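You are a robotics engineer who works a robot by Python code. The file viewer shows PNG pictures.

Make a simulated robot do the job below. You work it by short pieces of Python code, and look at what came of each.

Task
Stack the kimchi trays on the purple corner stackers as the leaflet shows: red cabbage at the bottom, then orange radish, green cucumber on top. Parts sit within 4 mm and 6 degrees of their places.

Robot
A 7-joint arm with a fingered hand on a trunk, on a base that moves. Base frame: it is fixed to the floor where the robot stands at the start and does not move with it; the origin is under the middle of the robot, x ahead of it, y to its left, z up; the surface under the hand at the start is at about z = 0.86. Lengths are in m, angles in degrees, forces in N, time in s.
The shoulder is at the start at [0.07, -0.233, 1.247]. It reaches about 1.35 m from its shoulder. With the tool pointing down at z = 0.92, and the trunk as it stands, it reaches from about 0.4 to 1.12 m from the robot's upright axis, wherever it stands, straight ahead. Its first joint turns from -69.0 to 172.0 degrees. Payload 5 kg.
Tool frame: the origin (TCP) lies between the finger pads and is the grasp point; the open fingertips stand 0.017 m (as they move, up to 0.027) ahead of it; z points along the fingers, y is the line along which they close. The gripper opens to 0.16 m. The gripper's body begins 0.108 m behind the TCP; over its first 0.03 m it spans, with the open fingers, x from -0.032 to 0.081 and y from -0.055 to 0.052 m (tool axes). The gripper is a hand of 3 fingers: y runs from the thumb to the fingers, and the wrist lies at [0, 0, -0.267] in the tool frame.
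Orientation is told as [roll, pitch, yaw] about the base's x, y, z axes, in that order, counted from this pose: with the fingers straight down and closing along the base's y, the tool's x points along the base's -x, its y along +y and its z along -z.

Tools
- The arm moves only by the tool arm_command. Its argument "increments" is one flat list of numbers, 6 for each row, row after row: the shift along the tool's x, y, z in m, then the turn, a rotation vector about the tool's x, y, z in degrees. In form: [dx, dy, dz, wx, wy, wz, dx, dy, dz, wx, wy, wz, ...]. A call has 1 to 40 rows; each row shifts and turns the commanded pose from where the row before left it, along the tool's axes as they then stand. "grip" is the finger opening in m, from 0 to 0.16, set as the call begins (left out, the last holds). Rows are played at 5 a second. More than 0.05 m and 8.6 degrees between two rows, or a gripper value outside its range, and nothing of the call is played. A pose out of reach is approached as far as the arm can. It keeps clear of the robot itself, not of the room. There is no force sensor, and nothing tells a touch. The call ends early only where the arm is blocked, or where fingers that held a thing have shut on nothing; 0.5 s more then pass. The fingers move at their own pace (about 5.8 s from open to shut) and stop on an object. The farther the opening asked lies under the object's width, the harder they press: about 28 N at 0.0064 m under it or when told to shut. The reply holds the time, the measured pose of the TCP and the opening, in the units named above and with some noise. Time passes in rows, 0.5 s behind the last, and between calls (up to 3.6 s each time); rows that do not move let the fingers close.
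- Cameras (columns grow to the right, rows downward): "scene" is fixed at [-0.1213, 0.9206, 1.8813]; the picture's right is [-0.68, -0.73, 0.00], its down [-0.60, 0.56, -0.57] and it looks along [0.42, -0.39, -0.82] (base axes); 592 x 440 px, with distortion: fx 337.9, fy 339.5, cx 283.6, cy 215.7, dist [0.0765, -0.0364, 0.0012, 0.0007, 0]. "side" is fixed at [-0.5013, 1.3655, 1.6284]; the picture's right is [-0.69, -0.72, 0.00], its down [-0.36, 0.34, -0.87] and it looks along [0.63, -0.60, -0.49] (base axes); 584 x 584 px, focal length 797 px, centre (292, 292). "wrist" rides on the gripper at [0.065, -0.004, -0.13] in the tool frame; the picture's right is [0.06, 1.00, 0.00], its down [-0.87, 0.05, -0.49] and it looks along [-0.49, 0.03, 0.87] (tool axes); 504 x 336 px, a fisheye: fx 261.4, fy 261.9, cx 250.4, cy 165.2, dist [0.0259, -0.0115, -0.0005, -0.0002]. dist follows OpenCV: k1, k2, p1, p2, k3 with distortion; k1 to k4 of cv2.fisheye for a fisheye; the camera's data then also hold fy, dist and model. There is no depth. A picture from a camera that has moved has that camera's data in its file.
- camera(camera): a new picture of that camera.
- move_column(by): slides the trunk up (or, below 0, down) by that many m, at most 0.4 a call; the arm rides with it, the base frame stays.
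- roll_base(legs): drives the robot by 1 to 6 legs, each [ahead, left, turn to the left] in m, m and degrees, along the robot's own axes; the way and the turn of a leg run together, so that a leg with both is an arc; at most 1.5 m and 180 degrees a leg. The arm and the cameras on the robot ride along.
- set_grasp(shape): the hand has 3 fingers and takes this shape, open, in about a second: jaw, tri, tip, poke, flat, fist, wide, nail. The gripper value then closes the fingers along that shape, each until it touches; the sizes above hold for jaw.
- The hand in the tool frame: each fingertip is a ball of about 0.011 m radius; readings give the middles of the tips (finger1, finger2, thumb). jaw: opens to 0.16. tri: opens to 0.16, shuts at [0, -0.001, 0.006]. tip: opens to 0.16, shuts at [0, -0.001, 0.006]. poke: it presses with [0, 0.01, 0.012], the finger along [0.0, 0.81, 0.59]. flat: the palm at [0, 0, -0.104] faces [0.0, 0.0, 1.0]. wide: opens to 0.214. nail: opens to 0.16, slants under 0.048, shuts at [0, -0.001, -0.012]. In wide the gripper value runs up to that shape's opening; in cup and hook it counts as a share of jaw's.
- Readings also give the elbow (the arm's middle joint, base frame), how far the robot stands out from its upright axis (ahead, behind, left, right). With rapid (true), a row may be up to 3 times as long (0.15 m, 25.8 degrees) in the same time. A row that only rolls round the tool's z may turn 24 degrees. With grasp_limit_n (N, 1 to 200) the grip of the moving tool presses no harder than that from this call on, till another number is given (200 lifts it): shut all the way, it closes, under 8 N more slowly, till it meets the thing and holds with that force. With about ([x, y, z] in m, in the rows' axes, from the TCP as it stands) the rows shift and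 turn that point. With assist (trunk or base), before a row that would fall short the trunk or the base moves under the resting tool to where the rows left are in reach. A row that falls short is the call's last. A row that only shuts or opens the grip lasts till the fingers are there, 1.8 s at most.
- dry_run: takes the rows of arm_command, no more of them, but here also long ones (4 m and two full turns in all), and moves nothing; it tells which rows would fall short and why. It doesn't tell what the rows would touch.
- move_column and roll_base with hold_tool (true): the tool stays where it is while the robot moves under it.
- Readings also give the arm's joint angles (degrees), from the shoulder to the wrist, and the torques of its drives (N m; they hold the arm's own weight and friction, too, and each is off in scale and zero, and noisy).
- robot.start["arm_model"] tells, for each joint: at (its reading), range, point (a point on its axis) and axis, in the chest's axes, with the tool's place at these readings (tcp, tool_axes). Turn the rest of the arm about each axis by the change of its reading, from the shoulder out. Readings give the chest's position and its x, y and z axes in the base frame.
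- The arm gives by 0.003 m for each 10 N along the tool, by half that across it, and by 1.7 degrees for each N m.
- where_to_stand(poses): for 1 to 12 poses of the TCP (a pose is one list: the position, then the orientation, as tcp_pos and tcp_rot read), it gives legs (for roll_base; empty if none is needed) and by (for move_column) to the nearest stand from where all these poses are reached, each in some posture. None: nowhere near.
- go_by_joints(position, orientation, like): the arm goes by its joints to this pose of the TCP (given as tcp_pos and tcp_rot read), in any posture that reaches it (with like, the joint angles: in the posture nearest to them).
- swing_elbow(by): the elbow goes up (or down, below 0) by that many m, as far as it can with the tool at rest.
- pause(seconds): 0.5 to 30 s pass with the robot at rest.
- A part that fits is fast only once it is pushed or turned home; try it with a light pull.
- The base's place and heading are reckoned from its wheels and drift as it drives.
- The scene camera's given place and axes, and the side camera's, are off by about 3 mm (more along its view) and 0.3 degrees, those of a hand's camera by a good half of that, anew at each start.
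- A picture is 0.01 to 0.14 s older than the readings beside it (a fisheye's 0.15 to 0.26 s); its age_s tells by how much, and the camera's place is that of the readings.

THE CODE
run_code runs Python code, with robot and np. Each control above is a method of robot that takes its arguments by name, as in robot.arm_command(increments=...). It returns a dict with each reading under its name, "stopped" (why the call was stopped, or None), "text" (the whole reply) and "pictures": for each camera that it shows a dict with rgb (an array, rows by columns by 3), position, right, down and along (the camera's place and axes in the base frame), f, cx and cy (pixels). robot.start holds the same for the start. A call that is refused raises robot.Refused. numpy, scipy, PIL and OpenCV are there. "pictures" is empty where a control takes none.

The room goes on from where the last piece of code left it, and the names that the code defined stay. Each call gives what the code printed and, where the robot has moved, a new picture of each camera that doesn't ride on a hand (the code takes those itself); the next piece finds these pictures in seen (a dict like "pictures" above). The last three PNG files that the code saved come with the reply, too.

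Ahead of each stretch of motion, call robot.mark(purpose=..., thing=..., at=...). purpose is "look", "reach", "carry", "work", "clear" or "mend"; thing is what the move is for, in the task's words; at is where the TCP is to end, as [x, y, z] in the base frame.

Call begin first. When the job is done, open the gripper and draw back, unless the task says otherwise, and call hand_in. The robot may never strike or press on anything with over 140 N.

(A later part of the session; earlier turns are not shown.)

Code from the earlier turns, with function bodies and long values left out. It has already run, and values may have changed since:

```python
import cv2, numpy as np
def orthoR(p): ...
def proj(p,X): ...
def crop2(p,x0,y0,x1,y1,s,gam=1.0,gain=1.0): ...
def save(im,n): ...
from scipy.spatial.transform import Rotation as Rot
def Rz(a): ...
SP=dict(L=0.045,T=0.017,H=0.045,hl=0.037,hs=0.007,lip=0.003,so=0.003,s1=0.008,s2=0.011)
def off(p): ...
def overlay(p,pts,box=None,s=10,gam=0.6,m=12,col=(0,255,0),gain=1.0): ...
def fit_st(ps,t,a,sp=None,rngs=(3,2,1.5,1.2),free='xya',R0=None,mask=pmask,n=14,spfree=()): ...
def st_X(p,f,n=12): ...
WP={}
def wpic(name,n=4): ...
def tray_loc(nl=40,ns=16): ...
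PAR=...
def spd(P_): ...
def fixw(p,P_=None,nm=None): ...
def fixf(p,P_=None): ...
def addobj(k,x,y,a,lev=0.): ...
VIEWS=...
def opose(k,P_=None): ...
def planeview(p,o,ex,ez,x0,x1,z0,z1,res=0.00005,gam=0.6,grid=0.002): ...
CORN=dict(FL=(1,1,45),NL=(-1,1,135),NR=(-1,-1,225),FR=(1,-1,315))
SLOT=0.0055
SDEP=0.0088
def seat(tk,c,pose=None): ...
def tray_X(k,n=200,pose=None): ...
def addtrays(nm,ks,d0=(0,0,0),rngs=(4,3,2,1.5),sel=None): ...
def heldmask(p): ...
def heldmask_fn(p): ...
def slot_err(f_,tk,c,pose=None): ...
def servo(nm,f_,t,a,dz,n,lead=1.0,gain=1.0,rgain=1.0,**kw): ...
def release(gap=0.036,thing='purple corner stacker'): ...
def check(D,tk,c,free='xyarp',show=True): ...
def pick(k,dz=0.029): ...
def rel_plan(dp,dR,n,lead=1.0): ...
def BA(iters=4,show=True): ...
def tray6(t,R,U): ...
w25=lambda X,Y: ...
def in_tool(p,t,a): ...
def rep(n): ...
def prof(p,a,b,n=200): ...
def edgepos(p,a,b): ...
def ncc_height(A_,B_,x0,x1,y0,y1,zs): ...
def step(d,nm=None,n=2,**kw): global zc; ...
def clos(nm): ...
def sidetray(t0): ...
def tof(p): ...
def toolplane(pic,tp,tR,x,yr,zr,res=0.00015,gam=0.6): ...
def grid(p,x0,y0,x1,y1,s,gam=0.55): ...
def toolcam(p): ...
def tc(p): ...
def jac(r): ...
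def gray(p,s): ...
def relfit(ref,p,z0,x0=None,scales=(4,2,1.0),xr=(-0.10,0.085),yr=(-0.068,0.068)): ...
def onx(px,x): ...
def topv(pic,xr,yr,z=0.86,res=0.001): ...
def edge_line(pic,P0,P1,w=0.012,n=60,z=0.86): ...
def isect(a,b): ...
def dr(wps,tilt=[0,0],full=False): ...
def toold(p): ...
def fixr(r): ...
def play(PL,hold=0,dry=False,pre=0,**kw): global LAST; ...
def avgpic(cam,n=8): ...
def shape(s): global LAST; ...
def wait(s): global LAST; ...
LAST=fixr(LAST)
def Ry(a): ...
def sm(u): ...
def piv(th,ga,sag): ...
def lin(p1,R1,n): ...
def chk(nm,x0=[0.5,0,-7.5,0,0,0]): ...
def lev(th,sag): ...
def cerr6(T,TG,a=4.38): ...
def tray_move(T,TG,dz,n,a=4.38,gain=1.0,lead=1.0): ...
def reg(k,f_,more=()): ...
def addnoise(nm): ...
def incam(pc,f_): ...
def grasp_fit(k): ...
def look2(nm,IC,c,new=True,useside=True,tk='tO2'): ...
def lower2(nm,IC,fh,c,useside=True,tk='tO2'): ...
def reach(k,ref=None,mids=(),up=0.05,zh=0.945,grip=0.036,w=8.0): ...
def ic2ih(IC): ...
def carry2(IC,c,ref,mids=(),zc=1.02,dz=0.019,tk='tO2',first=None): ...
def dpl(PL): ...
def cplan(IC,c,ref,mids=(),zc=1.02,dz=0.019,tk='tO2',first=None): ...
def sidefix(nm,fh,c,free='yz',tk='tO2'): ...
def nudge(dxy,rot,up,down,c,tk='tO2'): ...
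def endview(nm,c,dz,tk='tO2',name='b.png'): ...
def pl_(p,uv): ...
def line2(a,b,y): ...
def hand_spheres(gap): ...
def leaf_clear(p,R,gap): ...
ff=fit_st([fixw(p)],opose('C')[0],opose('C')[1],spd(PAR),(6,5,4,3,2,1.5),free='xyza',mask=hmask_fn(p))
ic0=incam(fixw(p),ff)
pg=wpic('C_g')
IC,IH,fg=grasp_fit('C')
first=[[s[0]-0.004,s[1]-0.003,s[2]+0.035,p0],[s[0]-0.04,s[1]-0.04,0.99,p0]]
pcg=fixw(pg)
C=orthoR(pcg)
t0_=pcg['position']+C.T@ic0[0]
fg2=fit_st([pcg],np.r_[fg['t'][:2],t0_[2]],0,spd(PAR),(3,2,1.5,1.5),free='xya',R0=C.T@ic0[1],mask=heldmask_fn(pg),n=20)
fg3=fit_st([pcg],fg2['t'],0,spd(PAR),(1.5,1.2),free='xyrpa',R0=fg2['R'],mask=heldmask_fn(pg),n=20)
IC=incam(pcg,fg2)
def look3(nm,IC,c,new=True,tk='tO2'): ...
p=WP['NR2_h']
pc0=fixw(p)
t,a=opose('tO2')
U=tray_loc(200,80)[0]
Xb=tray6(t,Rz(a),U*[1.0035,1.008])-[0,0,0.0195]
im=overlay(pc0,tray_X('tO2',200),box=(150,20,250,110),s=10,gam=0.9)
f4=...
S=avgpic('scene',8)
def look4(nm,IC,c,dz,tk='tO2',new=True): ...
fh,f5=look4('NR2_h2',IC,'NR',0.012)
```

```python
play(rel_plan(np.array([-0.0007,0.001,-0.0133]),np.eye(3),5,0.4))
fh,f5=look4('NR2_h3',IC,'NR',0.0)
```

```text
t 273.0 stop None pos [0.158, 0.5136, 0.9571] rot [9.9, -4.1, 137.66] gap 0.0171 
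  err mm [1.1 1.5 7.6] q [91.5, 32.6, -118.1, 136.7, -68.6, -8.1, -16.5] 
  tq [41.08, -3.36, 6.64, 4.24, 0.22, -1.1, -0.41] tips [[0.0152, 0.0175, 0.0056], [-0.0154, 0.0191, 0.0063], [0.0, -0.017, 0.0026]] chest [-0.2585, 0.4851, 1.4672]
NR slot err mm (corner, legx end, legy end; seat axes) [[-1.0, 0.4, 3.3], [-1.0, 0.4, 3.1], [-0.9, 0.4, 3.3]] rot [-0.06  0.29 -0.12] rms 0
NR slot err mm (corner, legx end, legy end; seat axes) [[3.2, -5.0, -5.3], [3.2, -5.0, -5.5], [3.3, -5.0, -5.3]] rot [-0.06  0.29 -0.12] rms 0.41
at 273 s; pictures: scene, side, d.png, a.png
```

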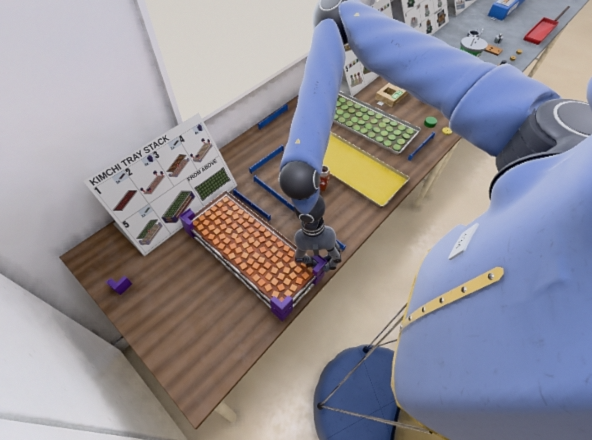

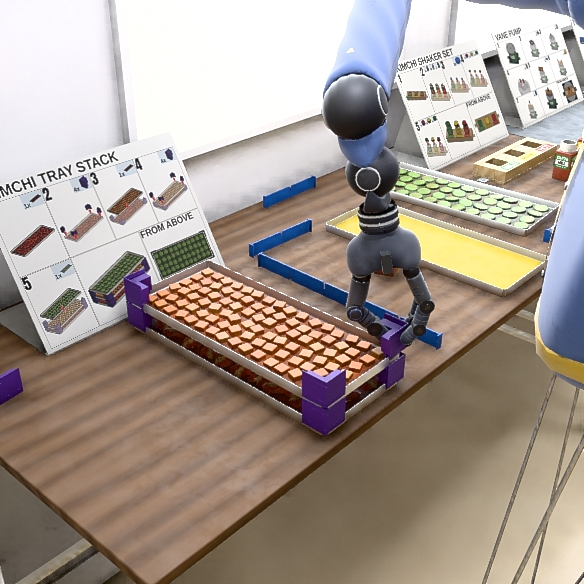

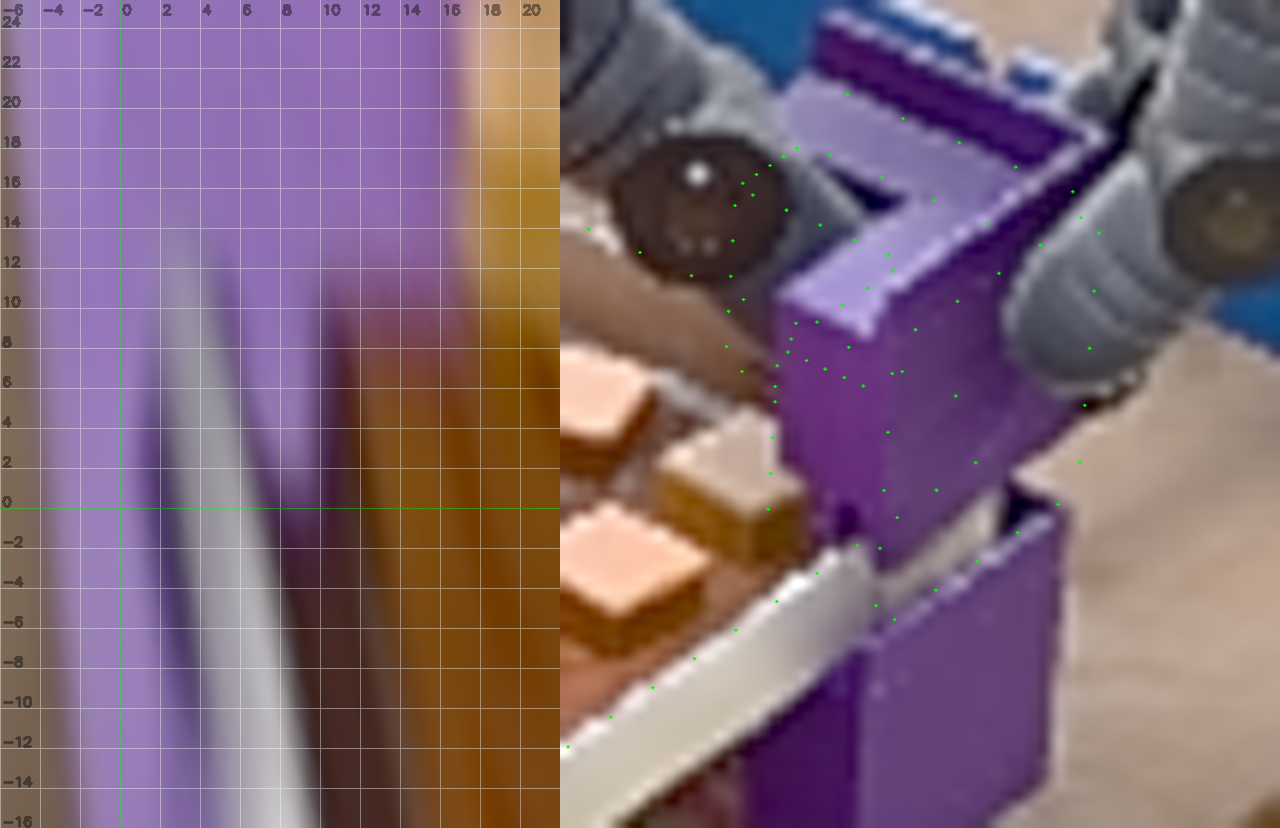

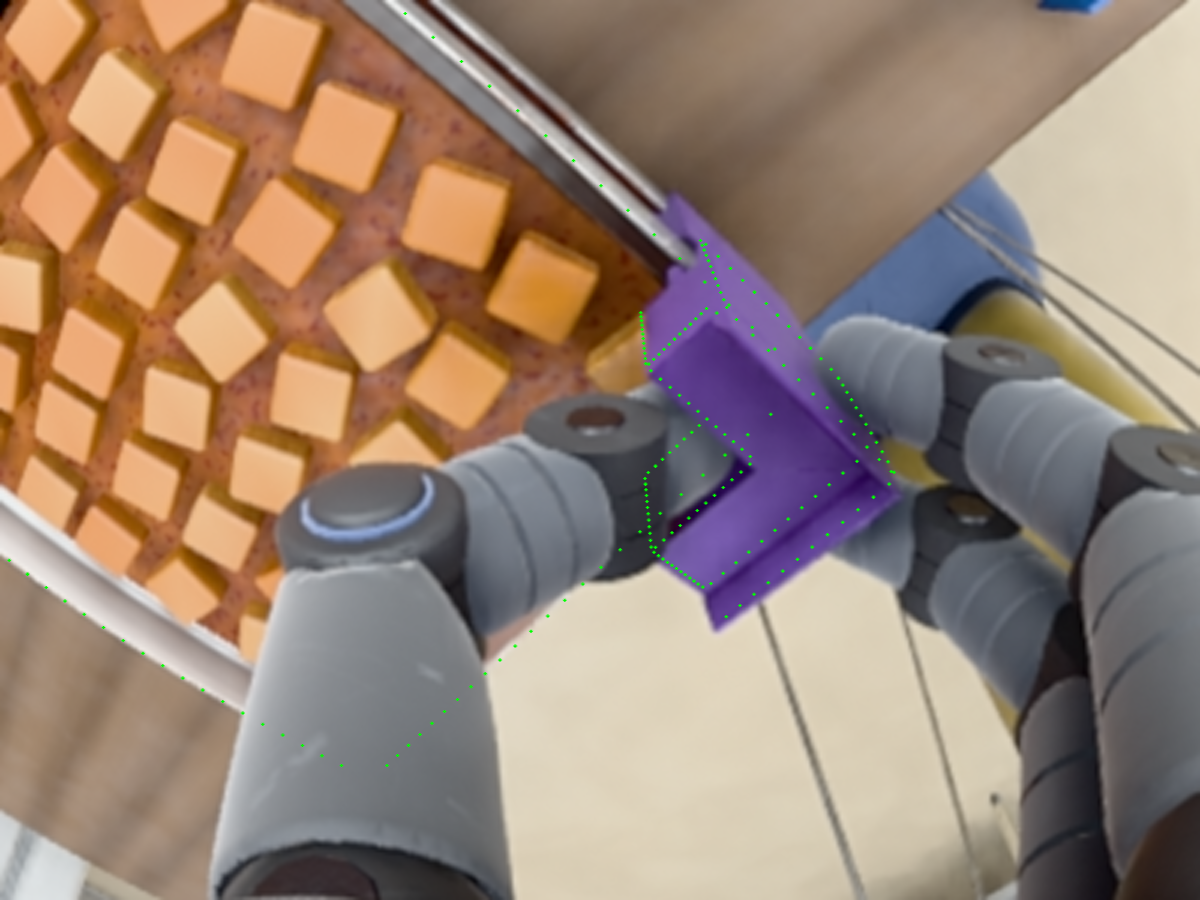

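```python
robot.mark(purpose='work',thing='purple corner stacker',at=[0.158,0.515,0.951])
nudge([0.0004,0.0019],[0.8,0,0],0.009,0.010,'NR')
fh,f5=look4('NR2_h4',IC,'NR',0.0)
```

```text
t 274.5 stop None pos [0.1579, 0.5148, 0.9482] rot [9.1, -4.9, 137.76] gap 0.0158 
  err mm [-0.5 -0.3 -7.9] q [91.2, 33.0, -118.8, 136.7, -67.4, -9.6, -17.5] 
  tq [47.54, -4.18, 9.99, 7.49, 0.74, 0.87, -0.32] tips [[0.0152, 0.0175, 0.0056], [-0.0154, 0.0191, 0.0063], [0.0006, -0.0173, 0.0034]] chest [-0.2578, 0.4851, 1.4654]
NR slot err mm (corner, legx end, legy end; seat axes) [[-0.2, 0.2, -2.5], [-0.2, 0.2, -2.7], [-0.3, 0.2, -1.7]] rot [1.14 0.28 0.07] rms 0
NR slot err mm (corner, legx end, legy end; seat axes) [[0.1, 2.1, 0.2], [0.1, 2.2, 0.0], [0.1, 2.1, 1.0]] rot [1.14 0.28 0.07] rms 0.38
at 275 s; pictures: scene, side, d.png, a.png
```

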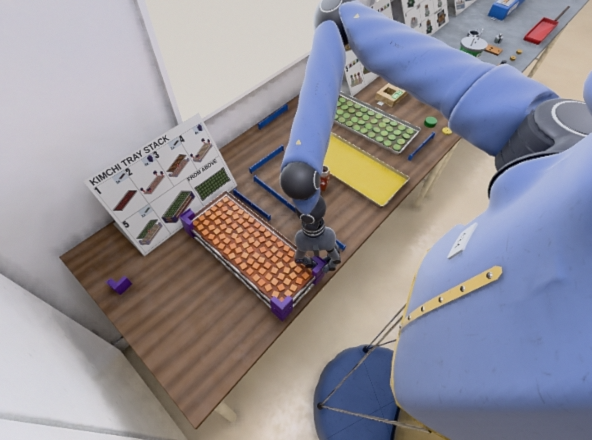

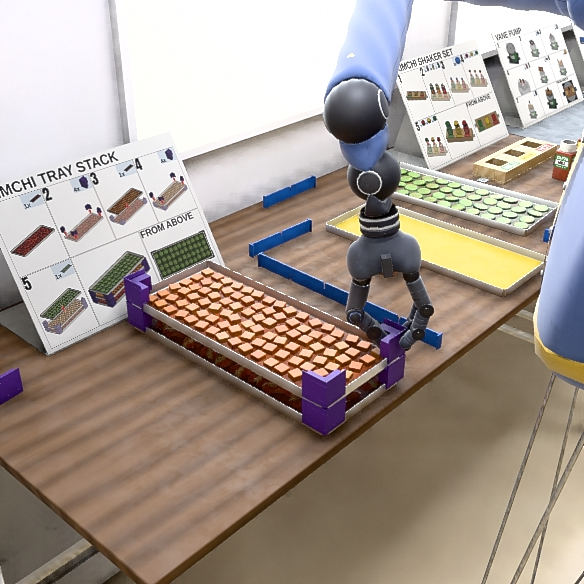

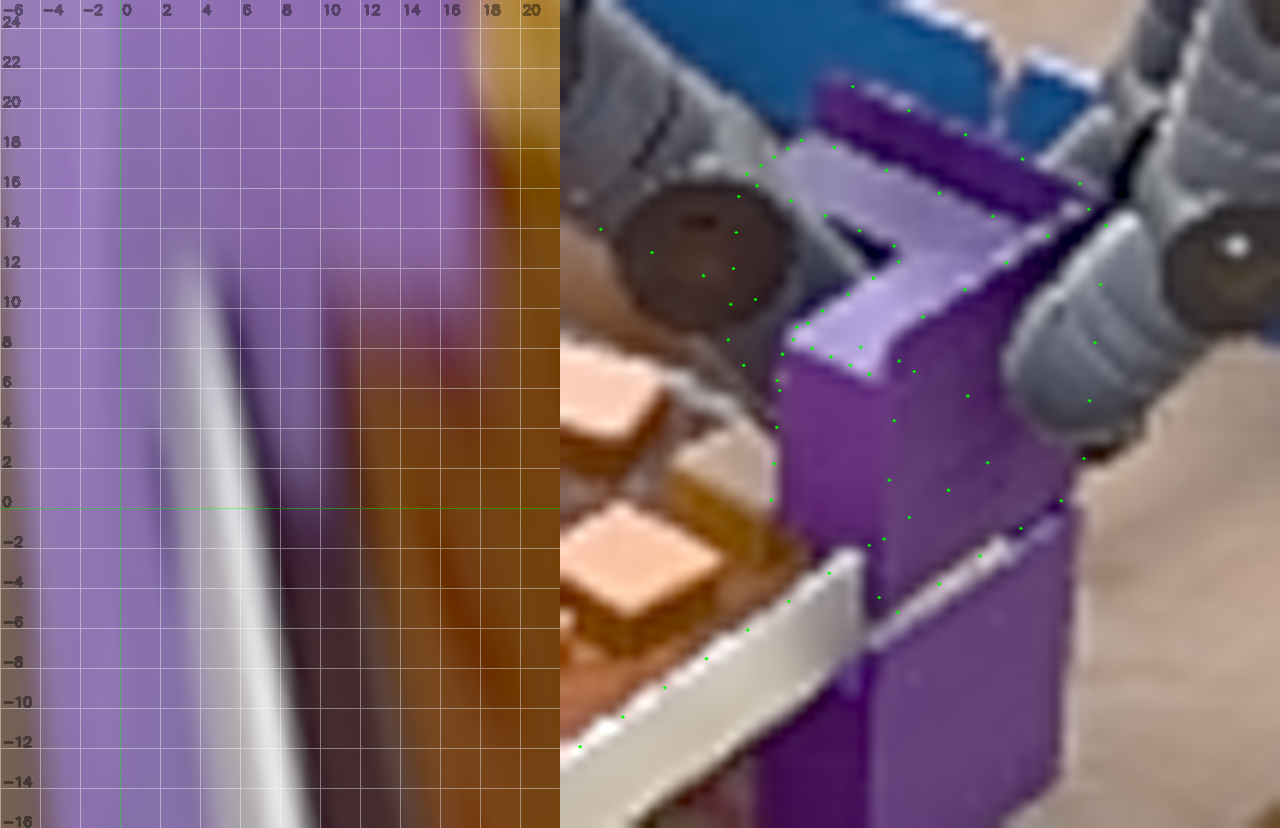

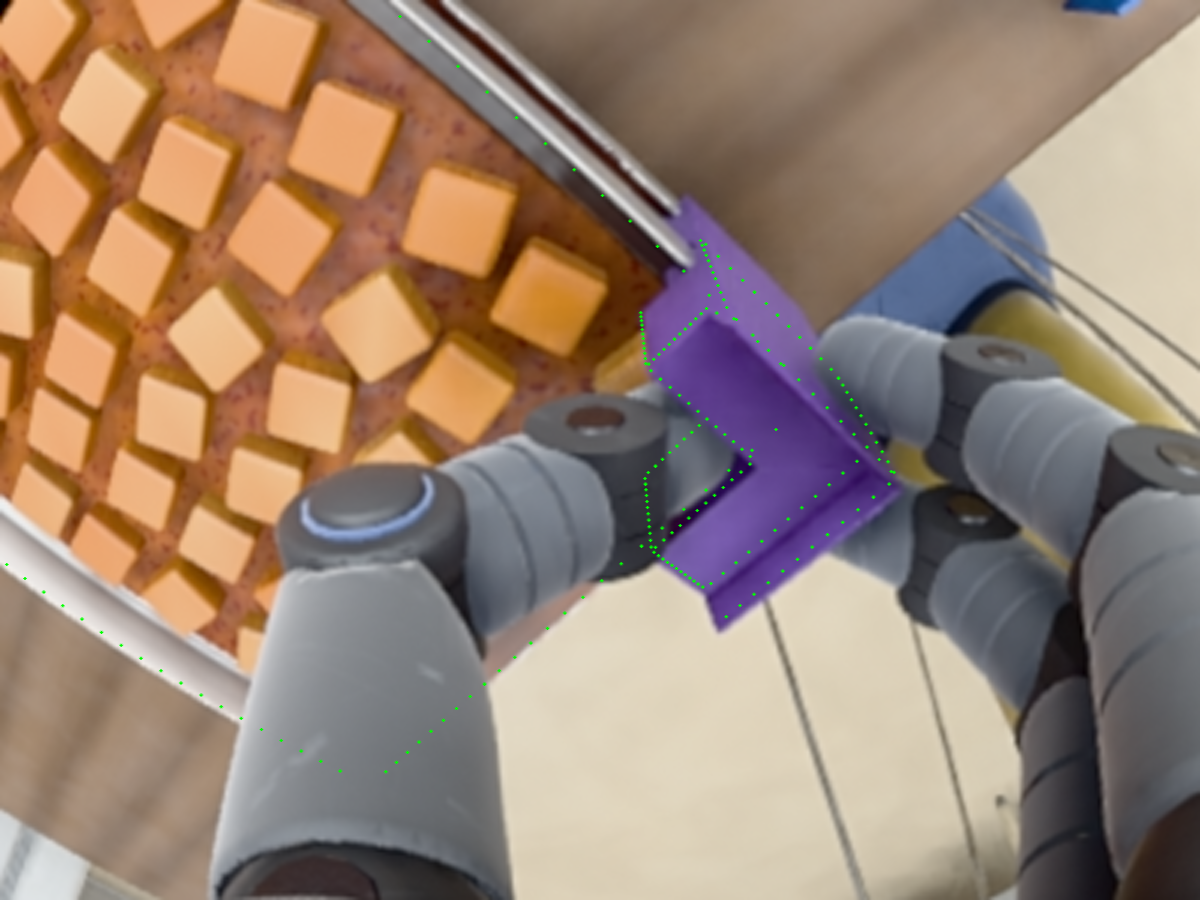

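```python
import inspect
names=['rebase','plan','play','go','rel_plan','lin','sm','Ry','Rz','rv','u2','shape','wait','dr','dpl','pathclear','release','reach','reg','pick','cplan','carry2','servo','lower2','nudge','tray_move','tilt_psi','avgpic','wpic','fixw','fixf','grasp_fit','incam','ic2ih','look2','look3','look4','sidefix','endview','check','seat','fit_st','fit_rim','fit_tray6','sidetray','cerr6','relfit','overlay','crop2','grid','topv','save','addobj','piv','fixr']
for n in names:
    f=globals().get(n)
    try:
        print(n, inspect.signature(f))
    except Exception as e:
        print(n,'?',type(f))
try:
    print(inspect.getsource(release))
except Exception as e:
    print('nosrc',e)
print(PAR.keys())
print(LAST['text'])
```

```text
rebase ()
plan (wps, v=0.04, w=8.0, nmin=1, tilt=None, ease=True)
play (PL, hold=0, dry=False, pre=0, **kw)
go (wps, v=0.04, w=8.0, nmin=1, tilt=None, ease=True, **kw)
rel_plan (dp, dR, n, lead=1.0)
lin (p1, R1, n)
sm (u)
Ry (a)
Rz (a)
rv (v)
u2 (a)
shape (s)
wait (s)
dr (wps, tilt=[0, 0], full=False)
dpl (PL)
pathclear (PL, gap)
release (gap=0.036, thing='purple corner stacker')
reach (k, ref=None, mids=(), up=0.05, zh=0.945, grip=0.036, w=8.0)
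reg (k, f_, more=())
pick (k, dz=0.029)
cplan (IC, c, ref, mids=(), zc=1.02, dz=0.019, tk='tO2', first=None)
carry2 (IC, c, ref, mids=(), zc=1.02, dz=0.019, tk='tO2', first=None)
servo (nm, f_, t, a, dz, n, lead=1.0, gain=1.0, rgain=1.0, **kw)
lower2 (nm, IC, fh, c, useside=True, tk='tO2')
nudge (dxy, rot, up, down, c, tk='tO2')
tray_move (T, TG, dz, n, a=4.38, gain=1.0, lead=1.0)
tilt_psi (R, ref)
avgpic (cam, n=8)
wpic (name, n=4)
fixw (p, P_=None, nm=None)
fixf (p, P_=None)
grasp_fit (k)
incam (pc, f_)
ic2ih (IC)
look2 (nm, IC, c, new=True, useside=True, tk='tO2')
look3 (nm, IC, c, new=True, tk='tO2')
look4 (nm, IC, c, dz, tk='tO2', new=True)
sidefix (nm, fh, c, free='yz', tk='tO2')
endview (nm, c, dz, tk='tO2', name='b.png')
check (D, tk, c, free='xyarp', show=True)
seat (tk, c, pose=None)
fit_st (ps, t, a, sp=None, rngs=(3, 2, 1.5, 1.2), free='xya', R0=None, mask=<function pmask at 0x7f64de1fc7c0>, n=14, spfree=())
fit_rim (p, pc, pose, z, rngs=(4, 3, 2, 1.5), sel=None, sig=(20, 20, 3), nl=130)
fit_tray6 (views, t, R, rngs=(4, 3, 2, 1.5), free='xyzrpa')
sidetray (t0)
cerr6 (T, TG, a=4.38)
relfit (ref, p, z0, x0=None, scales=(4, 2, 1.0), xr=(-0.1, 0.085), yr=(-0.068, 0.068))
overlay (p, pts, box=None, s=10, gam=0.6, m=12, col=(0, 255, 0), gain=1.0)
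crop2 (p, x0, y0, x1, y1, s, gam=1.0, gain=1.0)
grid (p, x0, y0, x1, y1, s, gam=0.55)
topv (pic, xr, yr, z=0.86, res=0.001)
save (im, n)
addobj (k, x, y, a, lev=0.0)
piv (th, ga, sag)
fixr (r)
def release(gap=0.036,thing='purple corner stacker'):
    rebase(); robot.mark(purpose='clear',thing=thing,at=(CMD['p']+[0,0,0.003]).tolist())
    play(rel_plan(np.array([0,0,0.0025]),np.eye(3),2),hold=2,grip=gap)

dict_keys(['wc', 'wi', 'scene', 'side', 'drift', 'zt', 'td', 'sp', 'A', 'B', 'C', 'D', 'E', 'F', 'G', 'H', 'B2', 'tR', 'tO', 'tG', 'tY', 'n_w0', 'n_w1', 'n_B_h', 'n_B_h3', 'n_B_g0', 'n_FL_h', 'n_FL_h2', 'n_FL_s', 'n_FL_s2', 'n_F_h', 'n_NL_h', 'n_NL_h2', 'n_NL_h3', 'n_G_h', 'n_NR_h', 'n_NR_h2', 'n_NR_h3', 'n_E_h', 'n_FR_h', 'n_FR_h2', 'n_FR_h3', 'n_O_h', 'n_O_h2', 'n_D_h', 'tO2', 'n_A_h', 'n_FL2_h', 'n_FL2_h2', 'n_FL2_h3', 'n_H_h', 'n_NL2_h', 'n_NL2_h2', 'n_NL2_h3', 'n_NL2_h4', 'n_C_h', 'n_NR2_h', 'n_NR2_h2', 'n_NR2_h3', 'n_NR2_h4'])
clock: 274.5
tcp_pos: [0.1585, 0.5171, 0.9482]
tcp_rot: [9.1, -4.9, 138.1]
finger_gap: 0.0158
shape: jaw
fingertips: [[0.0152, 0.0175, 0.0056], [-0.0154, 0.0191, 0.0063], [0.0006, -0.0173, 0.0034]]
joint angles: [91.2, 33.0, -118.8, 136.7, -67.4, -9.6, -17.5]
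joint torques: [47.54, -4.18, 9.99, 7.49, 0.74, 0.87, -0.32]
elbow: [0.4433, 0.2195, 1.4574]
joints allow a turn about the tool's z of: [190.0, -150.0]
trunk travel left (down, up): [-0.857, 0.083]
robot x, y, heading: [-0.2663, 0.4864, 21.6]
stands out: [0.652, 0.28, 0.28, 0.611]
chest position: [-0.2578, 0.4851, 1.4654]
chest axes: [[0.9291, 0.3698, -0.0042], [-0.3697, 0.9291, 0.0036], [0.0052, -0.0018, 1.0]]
at 275 s; pictures: none, as the robot has not moved
```

```python
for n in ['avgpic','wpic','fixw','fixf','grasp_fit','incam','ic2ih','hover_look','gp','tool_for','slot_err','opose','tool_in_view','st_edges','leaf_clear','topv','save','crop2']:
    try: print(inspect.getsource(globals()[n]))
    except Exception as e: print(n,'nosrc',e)
S=avgpic('scene',8); Dd=avgpic('side',8)
import cv2
save(cv2.resize(S['rgb'],None,fx=2,fy=2,interpolation=cv2.INTER_CUBIC),'a.png'); save(cv2.resize(Dd['rgb'],None,fx=2,fy=2,interpolation=cv2.INTER_CUBIC),'b.png')
print(PAR['td'],PAR['sp'],SP,SLOT,SDEP,CORN)
```

```text
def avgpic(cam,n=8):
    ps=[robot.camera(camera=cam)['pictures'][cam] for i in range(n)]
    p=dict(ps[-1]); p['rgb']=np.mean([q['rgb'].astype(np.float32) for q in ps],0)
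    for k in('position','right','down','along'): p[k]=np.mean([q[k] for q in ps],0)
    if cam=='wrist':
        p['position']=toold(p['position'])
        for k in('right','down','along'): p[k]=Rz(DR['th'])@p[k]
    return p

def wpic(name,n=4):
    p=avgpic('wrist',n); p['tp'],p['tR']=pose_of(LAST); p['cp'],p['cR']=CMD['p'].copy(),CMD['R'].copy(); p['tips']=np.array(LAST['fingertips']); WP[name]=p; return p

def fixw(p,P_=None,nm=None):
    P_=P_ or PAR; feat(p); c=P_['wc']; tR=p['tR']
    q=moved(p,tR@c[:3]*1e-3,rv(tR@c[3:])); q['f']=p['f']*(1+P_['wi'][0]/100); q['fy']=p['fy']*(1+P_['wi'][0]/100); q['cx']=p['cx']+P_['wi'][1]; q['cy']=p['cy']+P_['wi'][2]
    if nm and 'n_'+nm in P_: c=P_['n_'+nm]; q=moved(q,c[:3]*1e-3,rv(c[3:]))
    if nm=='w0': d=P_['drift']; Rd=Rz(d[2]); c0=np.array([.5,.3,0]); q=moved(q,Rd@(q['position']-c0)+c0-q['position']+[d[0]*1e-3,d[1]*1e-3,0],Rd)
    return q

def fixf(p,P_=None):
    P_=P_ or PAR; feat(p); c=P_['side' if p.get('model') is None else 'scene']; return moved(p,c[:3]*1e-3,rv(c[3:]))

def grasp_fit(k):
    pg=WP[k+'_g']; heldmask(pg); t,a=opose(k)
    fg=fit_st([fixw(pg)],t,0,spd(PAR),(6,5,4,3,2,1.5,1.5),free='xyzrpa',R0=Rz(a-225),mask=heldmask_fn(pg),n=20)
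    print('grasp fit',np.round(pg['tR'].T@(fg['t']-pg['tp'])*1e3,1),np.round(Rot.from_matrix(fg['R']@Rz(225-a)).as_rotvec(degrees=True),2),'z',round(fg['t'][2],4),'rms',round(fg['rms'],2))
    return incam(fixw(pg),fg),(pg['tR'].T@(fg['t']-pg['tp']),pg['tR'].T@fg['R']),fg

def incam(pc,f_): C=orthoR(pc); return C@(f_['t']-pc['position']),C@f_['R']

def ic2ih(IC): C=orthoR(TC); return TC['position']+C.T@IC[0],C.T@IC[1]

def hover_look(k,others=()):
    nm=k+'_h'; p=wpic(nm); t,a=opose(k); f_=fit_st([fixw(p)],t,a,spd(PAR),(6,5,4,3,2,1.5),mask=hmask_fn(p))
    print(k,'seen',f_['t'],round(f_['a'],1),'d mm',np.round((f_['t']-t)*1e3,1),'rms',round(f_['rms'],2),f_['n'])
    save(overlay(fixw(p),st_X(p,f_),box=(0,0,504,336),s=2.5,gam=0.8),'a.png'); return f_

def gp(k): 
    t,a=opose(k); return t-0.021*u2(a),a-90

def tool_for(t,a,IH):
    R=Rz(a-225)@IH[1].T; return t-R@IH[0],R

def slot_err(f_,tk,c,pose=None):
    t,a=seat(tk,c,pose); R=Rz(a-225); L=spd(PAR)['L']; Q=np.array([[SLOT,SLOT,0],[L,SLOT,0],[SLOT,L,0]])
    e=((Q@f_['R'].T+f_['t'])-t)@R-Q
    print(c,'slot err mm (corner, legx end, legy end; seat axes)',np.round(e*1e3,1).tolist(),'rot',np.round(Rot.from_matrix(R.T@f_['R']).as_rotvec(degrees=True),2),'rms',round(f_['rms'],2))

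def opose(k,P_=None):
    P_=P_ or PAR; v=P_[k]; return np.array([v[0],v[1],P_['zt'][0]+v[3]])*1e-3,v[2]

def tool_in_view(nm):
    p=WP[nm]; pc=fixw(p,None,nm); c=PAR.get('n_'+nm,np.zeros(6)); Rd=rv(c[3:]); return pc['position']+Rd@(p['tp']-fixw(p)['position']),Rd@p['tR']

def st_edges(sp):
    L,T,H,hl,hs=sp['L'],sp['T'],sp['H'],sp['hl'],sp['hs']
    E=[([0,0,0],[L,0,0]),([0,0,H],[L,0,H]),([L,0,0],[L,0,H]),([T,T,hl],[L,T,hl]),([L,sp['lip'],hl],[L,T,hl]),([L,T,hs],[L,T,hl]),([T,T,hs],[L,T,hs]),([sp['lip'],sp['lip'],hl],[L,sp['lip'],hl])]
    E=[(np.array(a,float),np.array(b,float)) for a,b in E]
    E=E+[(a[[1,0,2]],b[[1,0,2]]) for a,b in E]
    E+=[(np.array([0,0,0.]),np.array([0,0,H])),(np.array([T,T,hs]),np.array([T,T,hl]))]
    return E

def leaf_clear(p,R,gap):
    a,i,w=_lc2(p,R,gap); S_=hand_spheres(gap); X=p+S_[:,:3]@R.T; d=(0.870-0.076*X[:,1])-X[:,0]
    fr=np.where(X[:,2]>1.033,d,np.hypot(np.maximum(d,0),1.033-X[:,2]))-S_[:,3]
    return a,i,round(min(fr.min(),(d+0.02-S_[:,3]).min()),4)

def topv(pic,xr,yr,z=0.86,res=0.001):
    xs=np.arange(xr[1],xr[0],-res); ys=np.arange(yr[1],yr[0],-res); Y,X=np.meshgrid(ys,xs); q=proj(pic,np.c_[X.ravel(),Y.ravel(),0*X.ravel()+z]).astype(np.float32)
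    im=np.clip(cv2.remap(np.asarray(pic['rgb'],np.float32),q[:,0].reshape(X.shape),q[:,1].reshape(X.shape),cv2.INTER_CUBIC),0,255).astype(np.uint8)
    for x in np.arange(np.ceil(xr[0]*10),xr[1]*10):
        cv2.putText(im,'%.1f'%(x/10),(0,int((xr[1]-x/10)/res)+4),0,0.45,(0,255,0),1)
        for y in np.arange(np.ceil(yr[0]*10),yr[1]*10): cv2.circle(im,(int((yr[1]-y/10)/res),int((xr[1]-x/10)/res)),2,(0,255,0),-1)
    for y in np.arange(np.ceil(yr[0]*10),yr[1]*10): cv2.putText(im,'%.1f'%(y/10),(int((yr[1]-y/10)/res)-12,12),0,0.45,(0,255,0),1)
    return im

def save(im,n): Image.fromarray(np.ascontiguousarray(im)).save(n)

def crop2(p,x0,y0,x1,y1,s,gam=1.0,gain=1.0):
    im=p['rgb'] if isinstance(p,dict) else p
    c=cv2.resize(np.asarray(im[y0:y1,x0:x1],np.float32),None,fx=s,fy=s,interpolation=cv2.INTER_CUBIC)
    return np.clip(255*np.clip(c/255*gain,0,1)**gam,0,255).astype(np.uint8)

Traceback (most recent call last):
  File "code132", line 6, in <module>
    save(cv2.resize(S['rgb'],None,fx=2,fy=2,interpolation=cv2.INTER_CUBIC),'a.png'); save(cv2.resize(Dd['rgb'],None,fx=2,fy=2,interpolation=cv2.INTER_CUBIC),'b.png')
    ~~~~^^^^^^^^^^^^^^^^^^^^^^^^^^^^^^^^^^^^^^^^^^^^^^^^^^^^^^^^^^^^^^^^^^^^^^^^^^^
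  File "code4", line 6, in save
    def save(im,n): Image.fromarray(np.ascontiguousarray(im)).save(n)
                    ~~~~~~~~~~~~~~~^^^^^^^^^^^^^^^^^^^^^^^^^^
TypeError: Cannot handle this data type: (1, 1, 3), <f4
at 275 s; pictures: none, as the robot has not moved
```

```python
save(crop2(S,0,0,592,440,2,0.8),'a.png'); save(crop2(Dd,0,0,584,584,2,0.8),'b.png')
print(PAR['td'],PAR['sp'],SP,SLOT,SDEP,CORN)
addobj('D2',0.533,1.005,146.5)
t,a=opose('D2'); fD=fit_st([fixf(S),fixf(Dd)],t,a,spd(PAR),(3,2,1.5,1.2)); print(fD['t'],fD['a'],fD['rms'],fD['n'])
save(np.hstack([overlay(fixf(Dd),st_X(Dd,fD,5),m=20,s=10)[:500,:500],overlay(fixf(S),st_X(S,fD,5),m=22,s=10)[:500,:500]]),'c.png')
```

```text
[453.2458 188.3745  19.5496] [45.7855 17.9234 44.9756 36.6586  8.7365  2.8336] {'L': 0.045, 'T': 0.017, 'H': 0.045, 'hl': 0.037, 'hs': 0.007, 'lip': 0.003, 'so': 0.003, 's1': 0.008, 's2': 0.011} 0.0055 0.0088 {'FL': (1, 1, 45), 'NL': (-1, 1, 135), 'NR': (-1, -1, 225), 'FR': (1, -1, 315)}
[0.5343 1.0052 0.8609] 146.64421315041596 0.34071447767948043 210
Traceback (most recent call last):
  File "code133", line 5, in <module>
    save(np.hstack([overlay(fixf(Dd),st_X(Dd,fD,5),m=20,s=10)[:500,:500],overlay(fixf(S),st_X(S,fD,5),m=22,s=10)[:500,:500]]),'c.png')
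         ~~~~~~~~~^^^^^^^^^^^^^^^^^^^^^^^^^^^^^^^^^^^^^^^^^^^^^^^^^^^^^^^^^^^^^^^^^^^^^^^^^^^^^^^^^^^^^^^^^^^^^^^^^^^^^^^^^^^
ValueError: all the input array dimensions except for the concatenation axis must match exactly, but along dimension 0, the array at index 0 has size 400 and the array at index 1 has size 440
at 275 s; pictures: a.png, b.png
```

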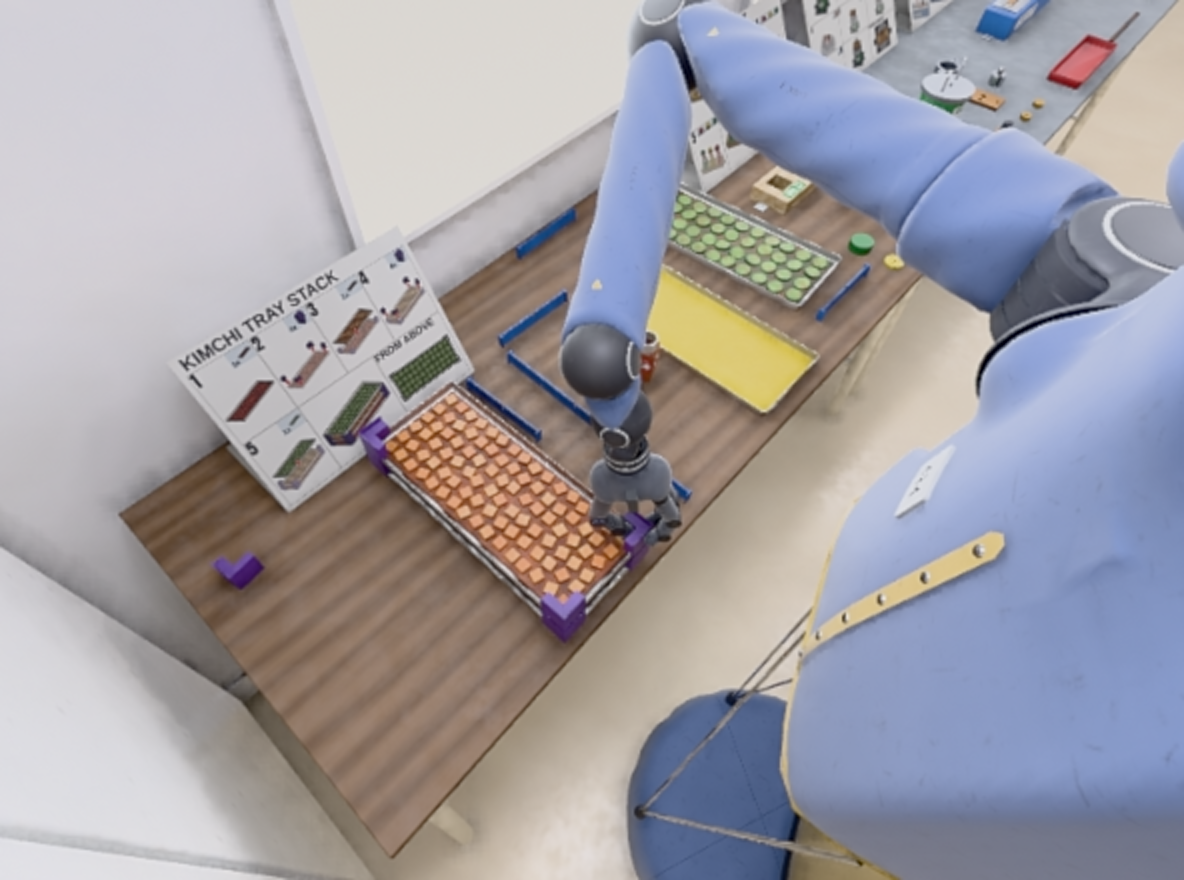

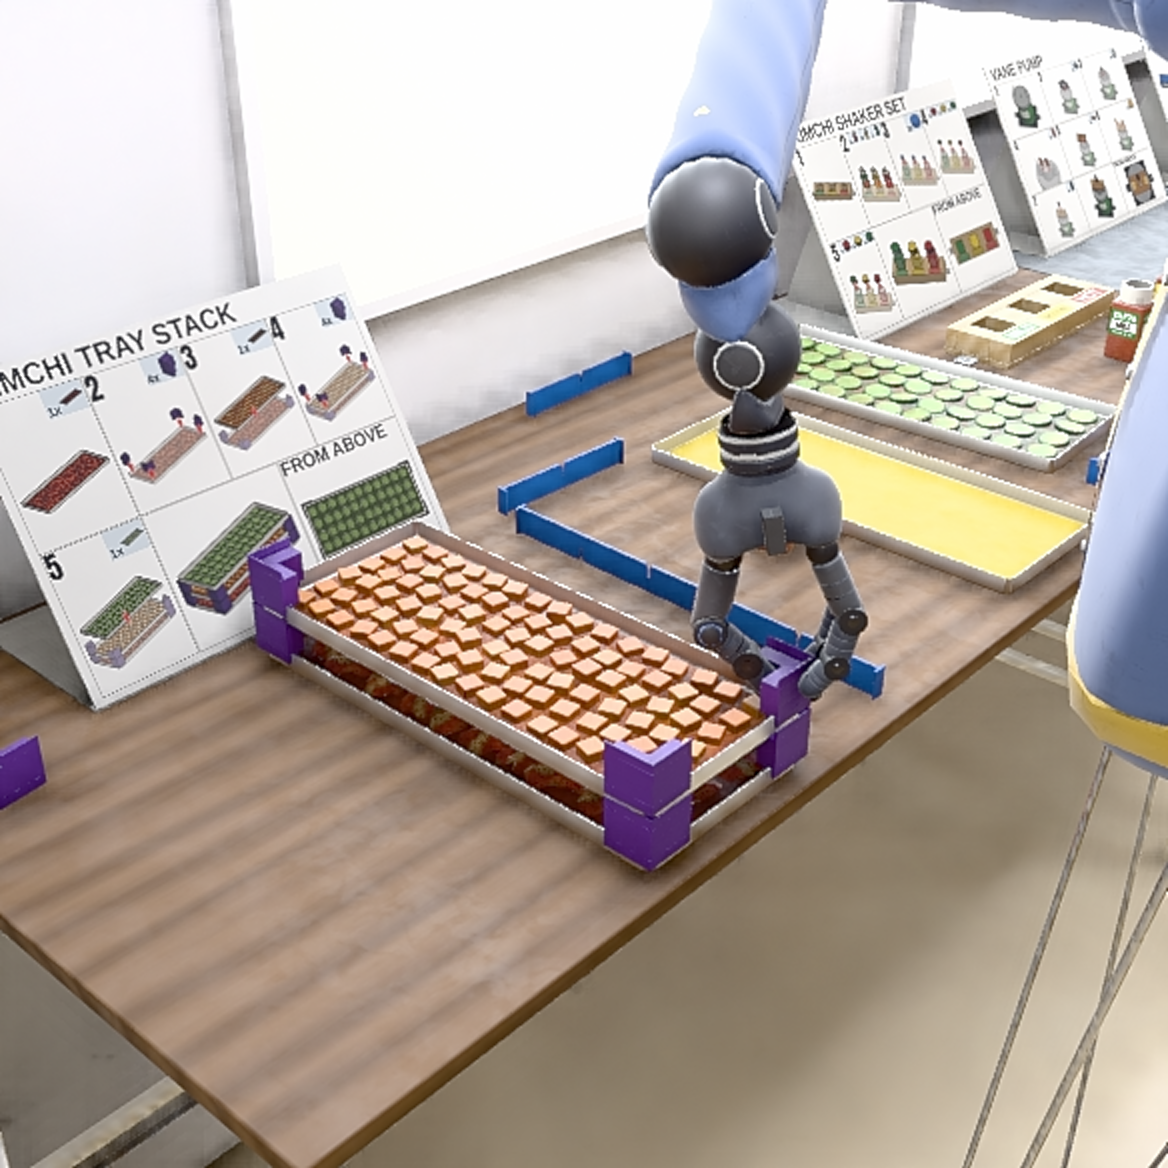

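```python
addobj('D2',fD['t'][0],fD['t'][1],fD['a'])
release(0.036)
f=reach('D2',57,mids=[[0.36,0.76,1.06,95]])
Dd=avgpic('side',6); save(check(Dd,'tO2','NR','xyzarp'),'b.png')
```

```text
t 275.6 stop None pos [0.1566, 0.5144, 0.9512] rot [9.2, -4.9, 137.76] gap 0.037 
  err mm [-1.3 -0.4  0.5] q [91.3, 33.0, -118.7, 136.8, -67.5, -9.4, -17.3] 
  tq [50.99, -3.61, 11.38, 6.44, 0.56, 0.02, -0.34] tips [[0.015, 0.0284, 0.0059], [-0.0153, 0.0272, 0.0062], [0.0, -0.0304, 0.0043]] chest [-0.2582, 0.4853, 1.4652]
rows 22 leaflet 0.0772 wall 0.175
t 281.1 stop None pos [0.5519, 0.9933, 0.9458] rot [-0.4, 0.0, 56.66] gap 0.0357 
  err mm [ 0.1 -0.4  0.8] q [88.0, -12.5, -119.0, 38.0, -70.0, 20.2, 19.3] 
  tq [77.47, -4.57, 9.34, -1.88, 0.58, -0.52, -0.34] tips [[0.0154, 0.0293, 0.006], [-0.0153, 0.0272, 0.0062], [-0.0004, -0.0301, 0.005]] chest [-0.2576, 0.4906, 1.4668]
D2 seen [0.5336 1.0051 0.8609] 146.8 d mm [-0.6 -0.1  0. ] rms 0.46 174
NR slot err mm (corner, legx end, legy end; seat axes) [[1.7, -0.2, -0.4], [1.7, -0.3, -0.2], [1.8, -0.2, -1.1]] rot [-0.99 -0.18 -0.13] rms 0.32
at 281 s; pictures: scene, side, a.png, b.png
```

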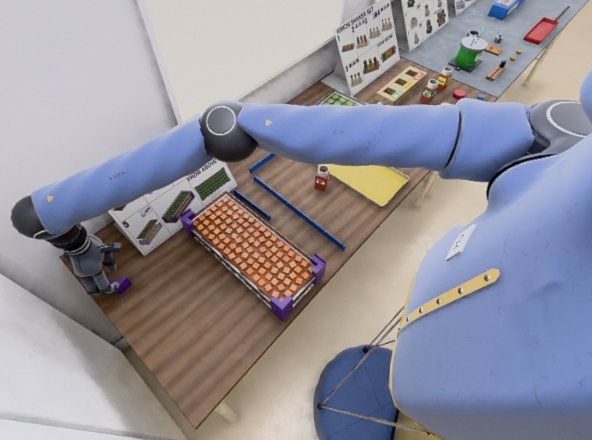

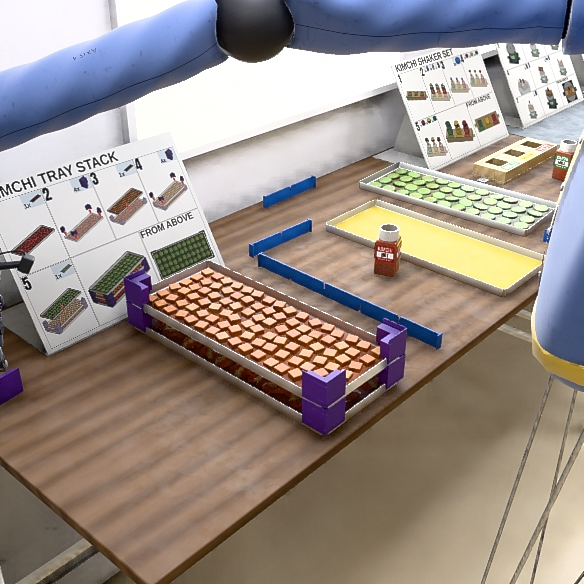

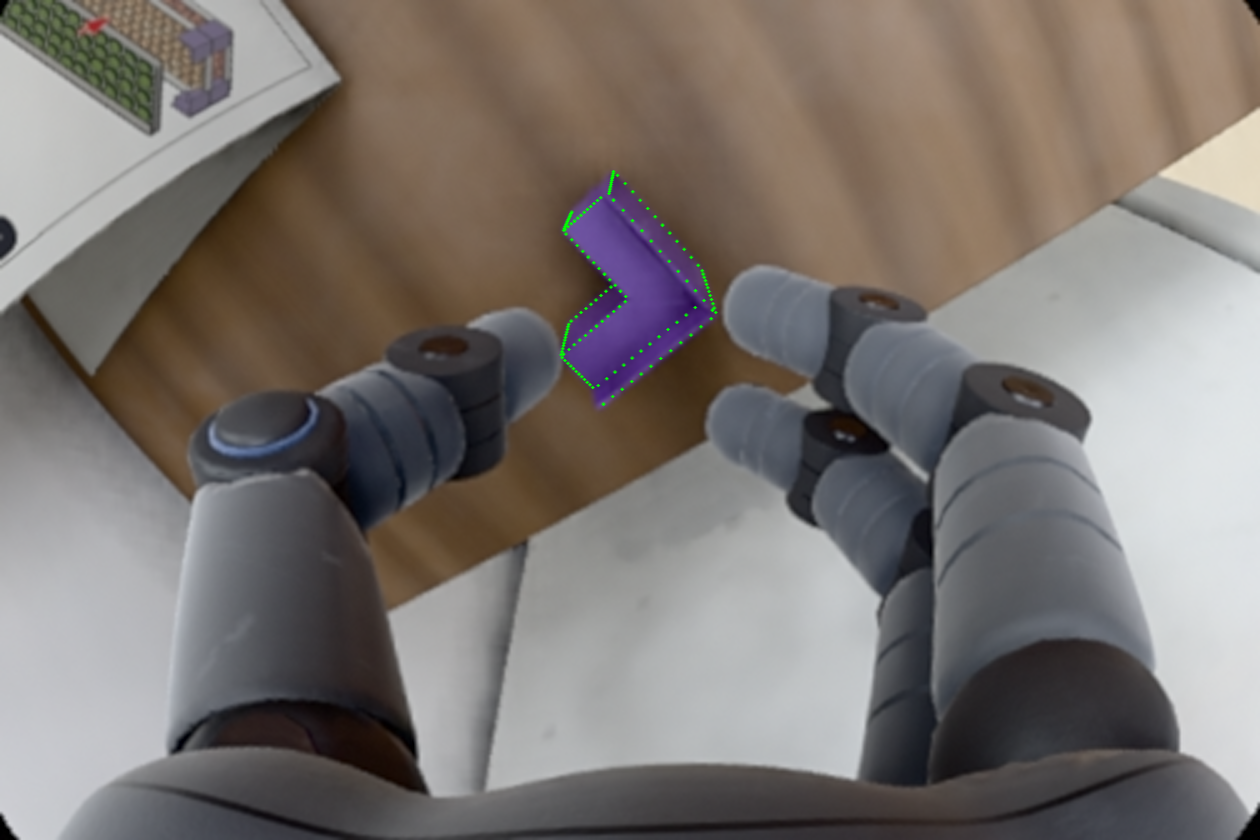

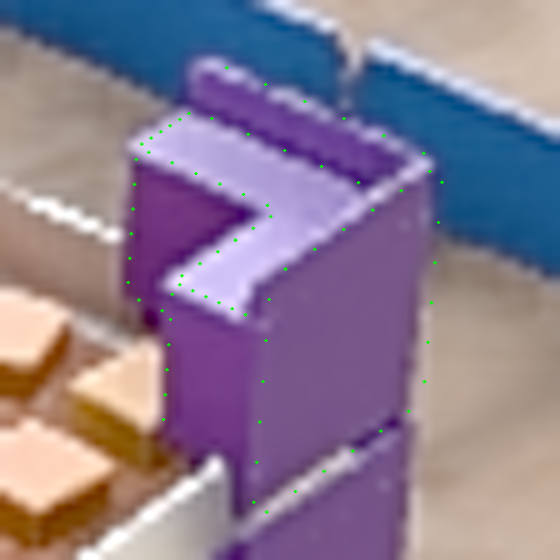

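```python
reg('D2',f); print(PAR['D2'])
pick('D2')
IC,IH,fg=grasp_fit('D2')
pg=WP['D2_g']; t,a=opose('D2')
fg2=fit_st([fixw(pg)],np.r_[fg['t'][:2],t[2]],fg['a'],spd(PAR),(3,2,1.5,1.5),free='xya',mask=heldmask_fn(pg),n=20)
print(fg['t'],fg['a'],fg2['t'],fg2['a'],fg2['rms'])
save(np.hstack([overlay(fixw(pg),st_X(pg,fg),box=(130,40,370,260),s=3,gam=0.7),overlay(fixw(pg),st_X(pg,fg2),box=(130,40,370,260),s=3,gam=0.7)]),'a.png')
```

```text
...2_h2': 0.12, 'NL2_h3': 0.1, 'NL2_h4': 0.13, 'C_h': 0.42, 'D2_h': 0.43}
D2 [ 533.5  1004.97  146.78    0.  ] +- [1.59 1.6  0.42 0.01]
n_D2_h [ 0.    0.   -0.57 -0.    0.01 -0.  ] +- [1.5  1.5  0.7  0.12 0.12 0.14]
[ 533.5001 1004.9671  146.7848    0.0001]
t 283.4 stop None pos [0.5518, 0.993, 0.8906] rot [-0.1, 0.0, 56.76] gap 0.0357 
  err mm [ 0.7 -0.5  0.6] q [83.6, -14.4, -121.1, 32.4, -67.6, 20.4, 17.3] 
  tq [76.03, -6.73, 8.23, -1.56, 0.57, -0.59, -0.31] tips [[0.0154, 0.0293, 0.006], [-0.0153, 0.0272, 0.0062], [-0.0004, -0.0301, 0.005]] chest [-0.2577, 0.4905, 1.4668]
t 285.2 stop None pos [0.5518, 0.9932, 0.8902] rot [-0.1, 0.0, 56.76] gap 0.0149 
  err mm [ 0.7 -0.3  0.2] q [83.6, -14.5, -121.1, 32.3, -67.6, 20.4, 17.3] 
  tq [76.64, -6.07, 8.3, -2.08, 0.5, -0.54, -0.32] tips [[0.015, 0.0175, 0.0059], [-0.0156, 0.0191, 0.0062], [-0.0001, -0.016, 0.0042]] chest [-0.2577, 0.4907, 1.4668]
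grasp fit [-1.1 21.8 28.8] [-1.21 -2.11 -1.14] z 0.8614 rms 0.32
[0.5342 1.0061 0.8614] 145.62370375819444 [0.5338 1.007  0.8606] 145.9003121871097 0.5584790226524841
at 285 s; pictures: scene, side, a.png
```

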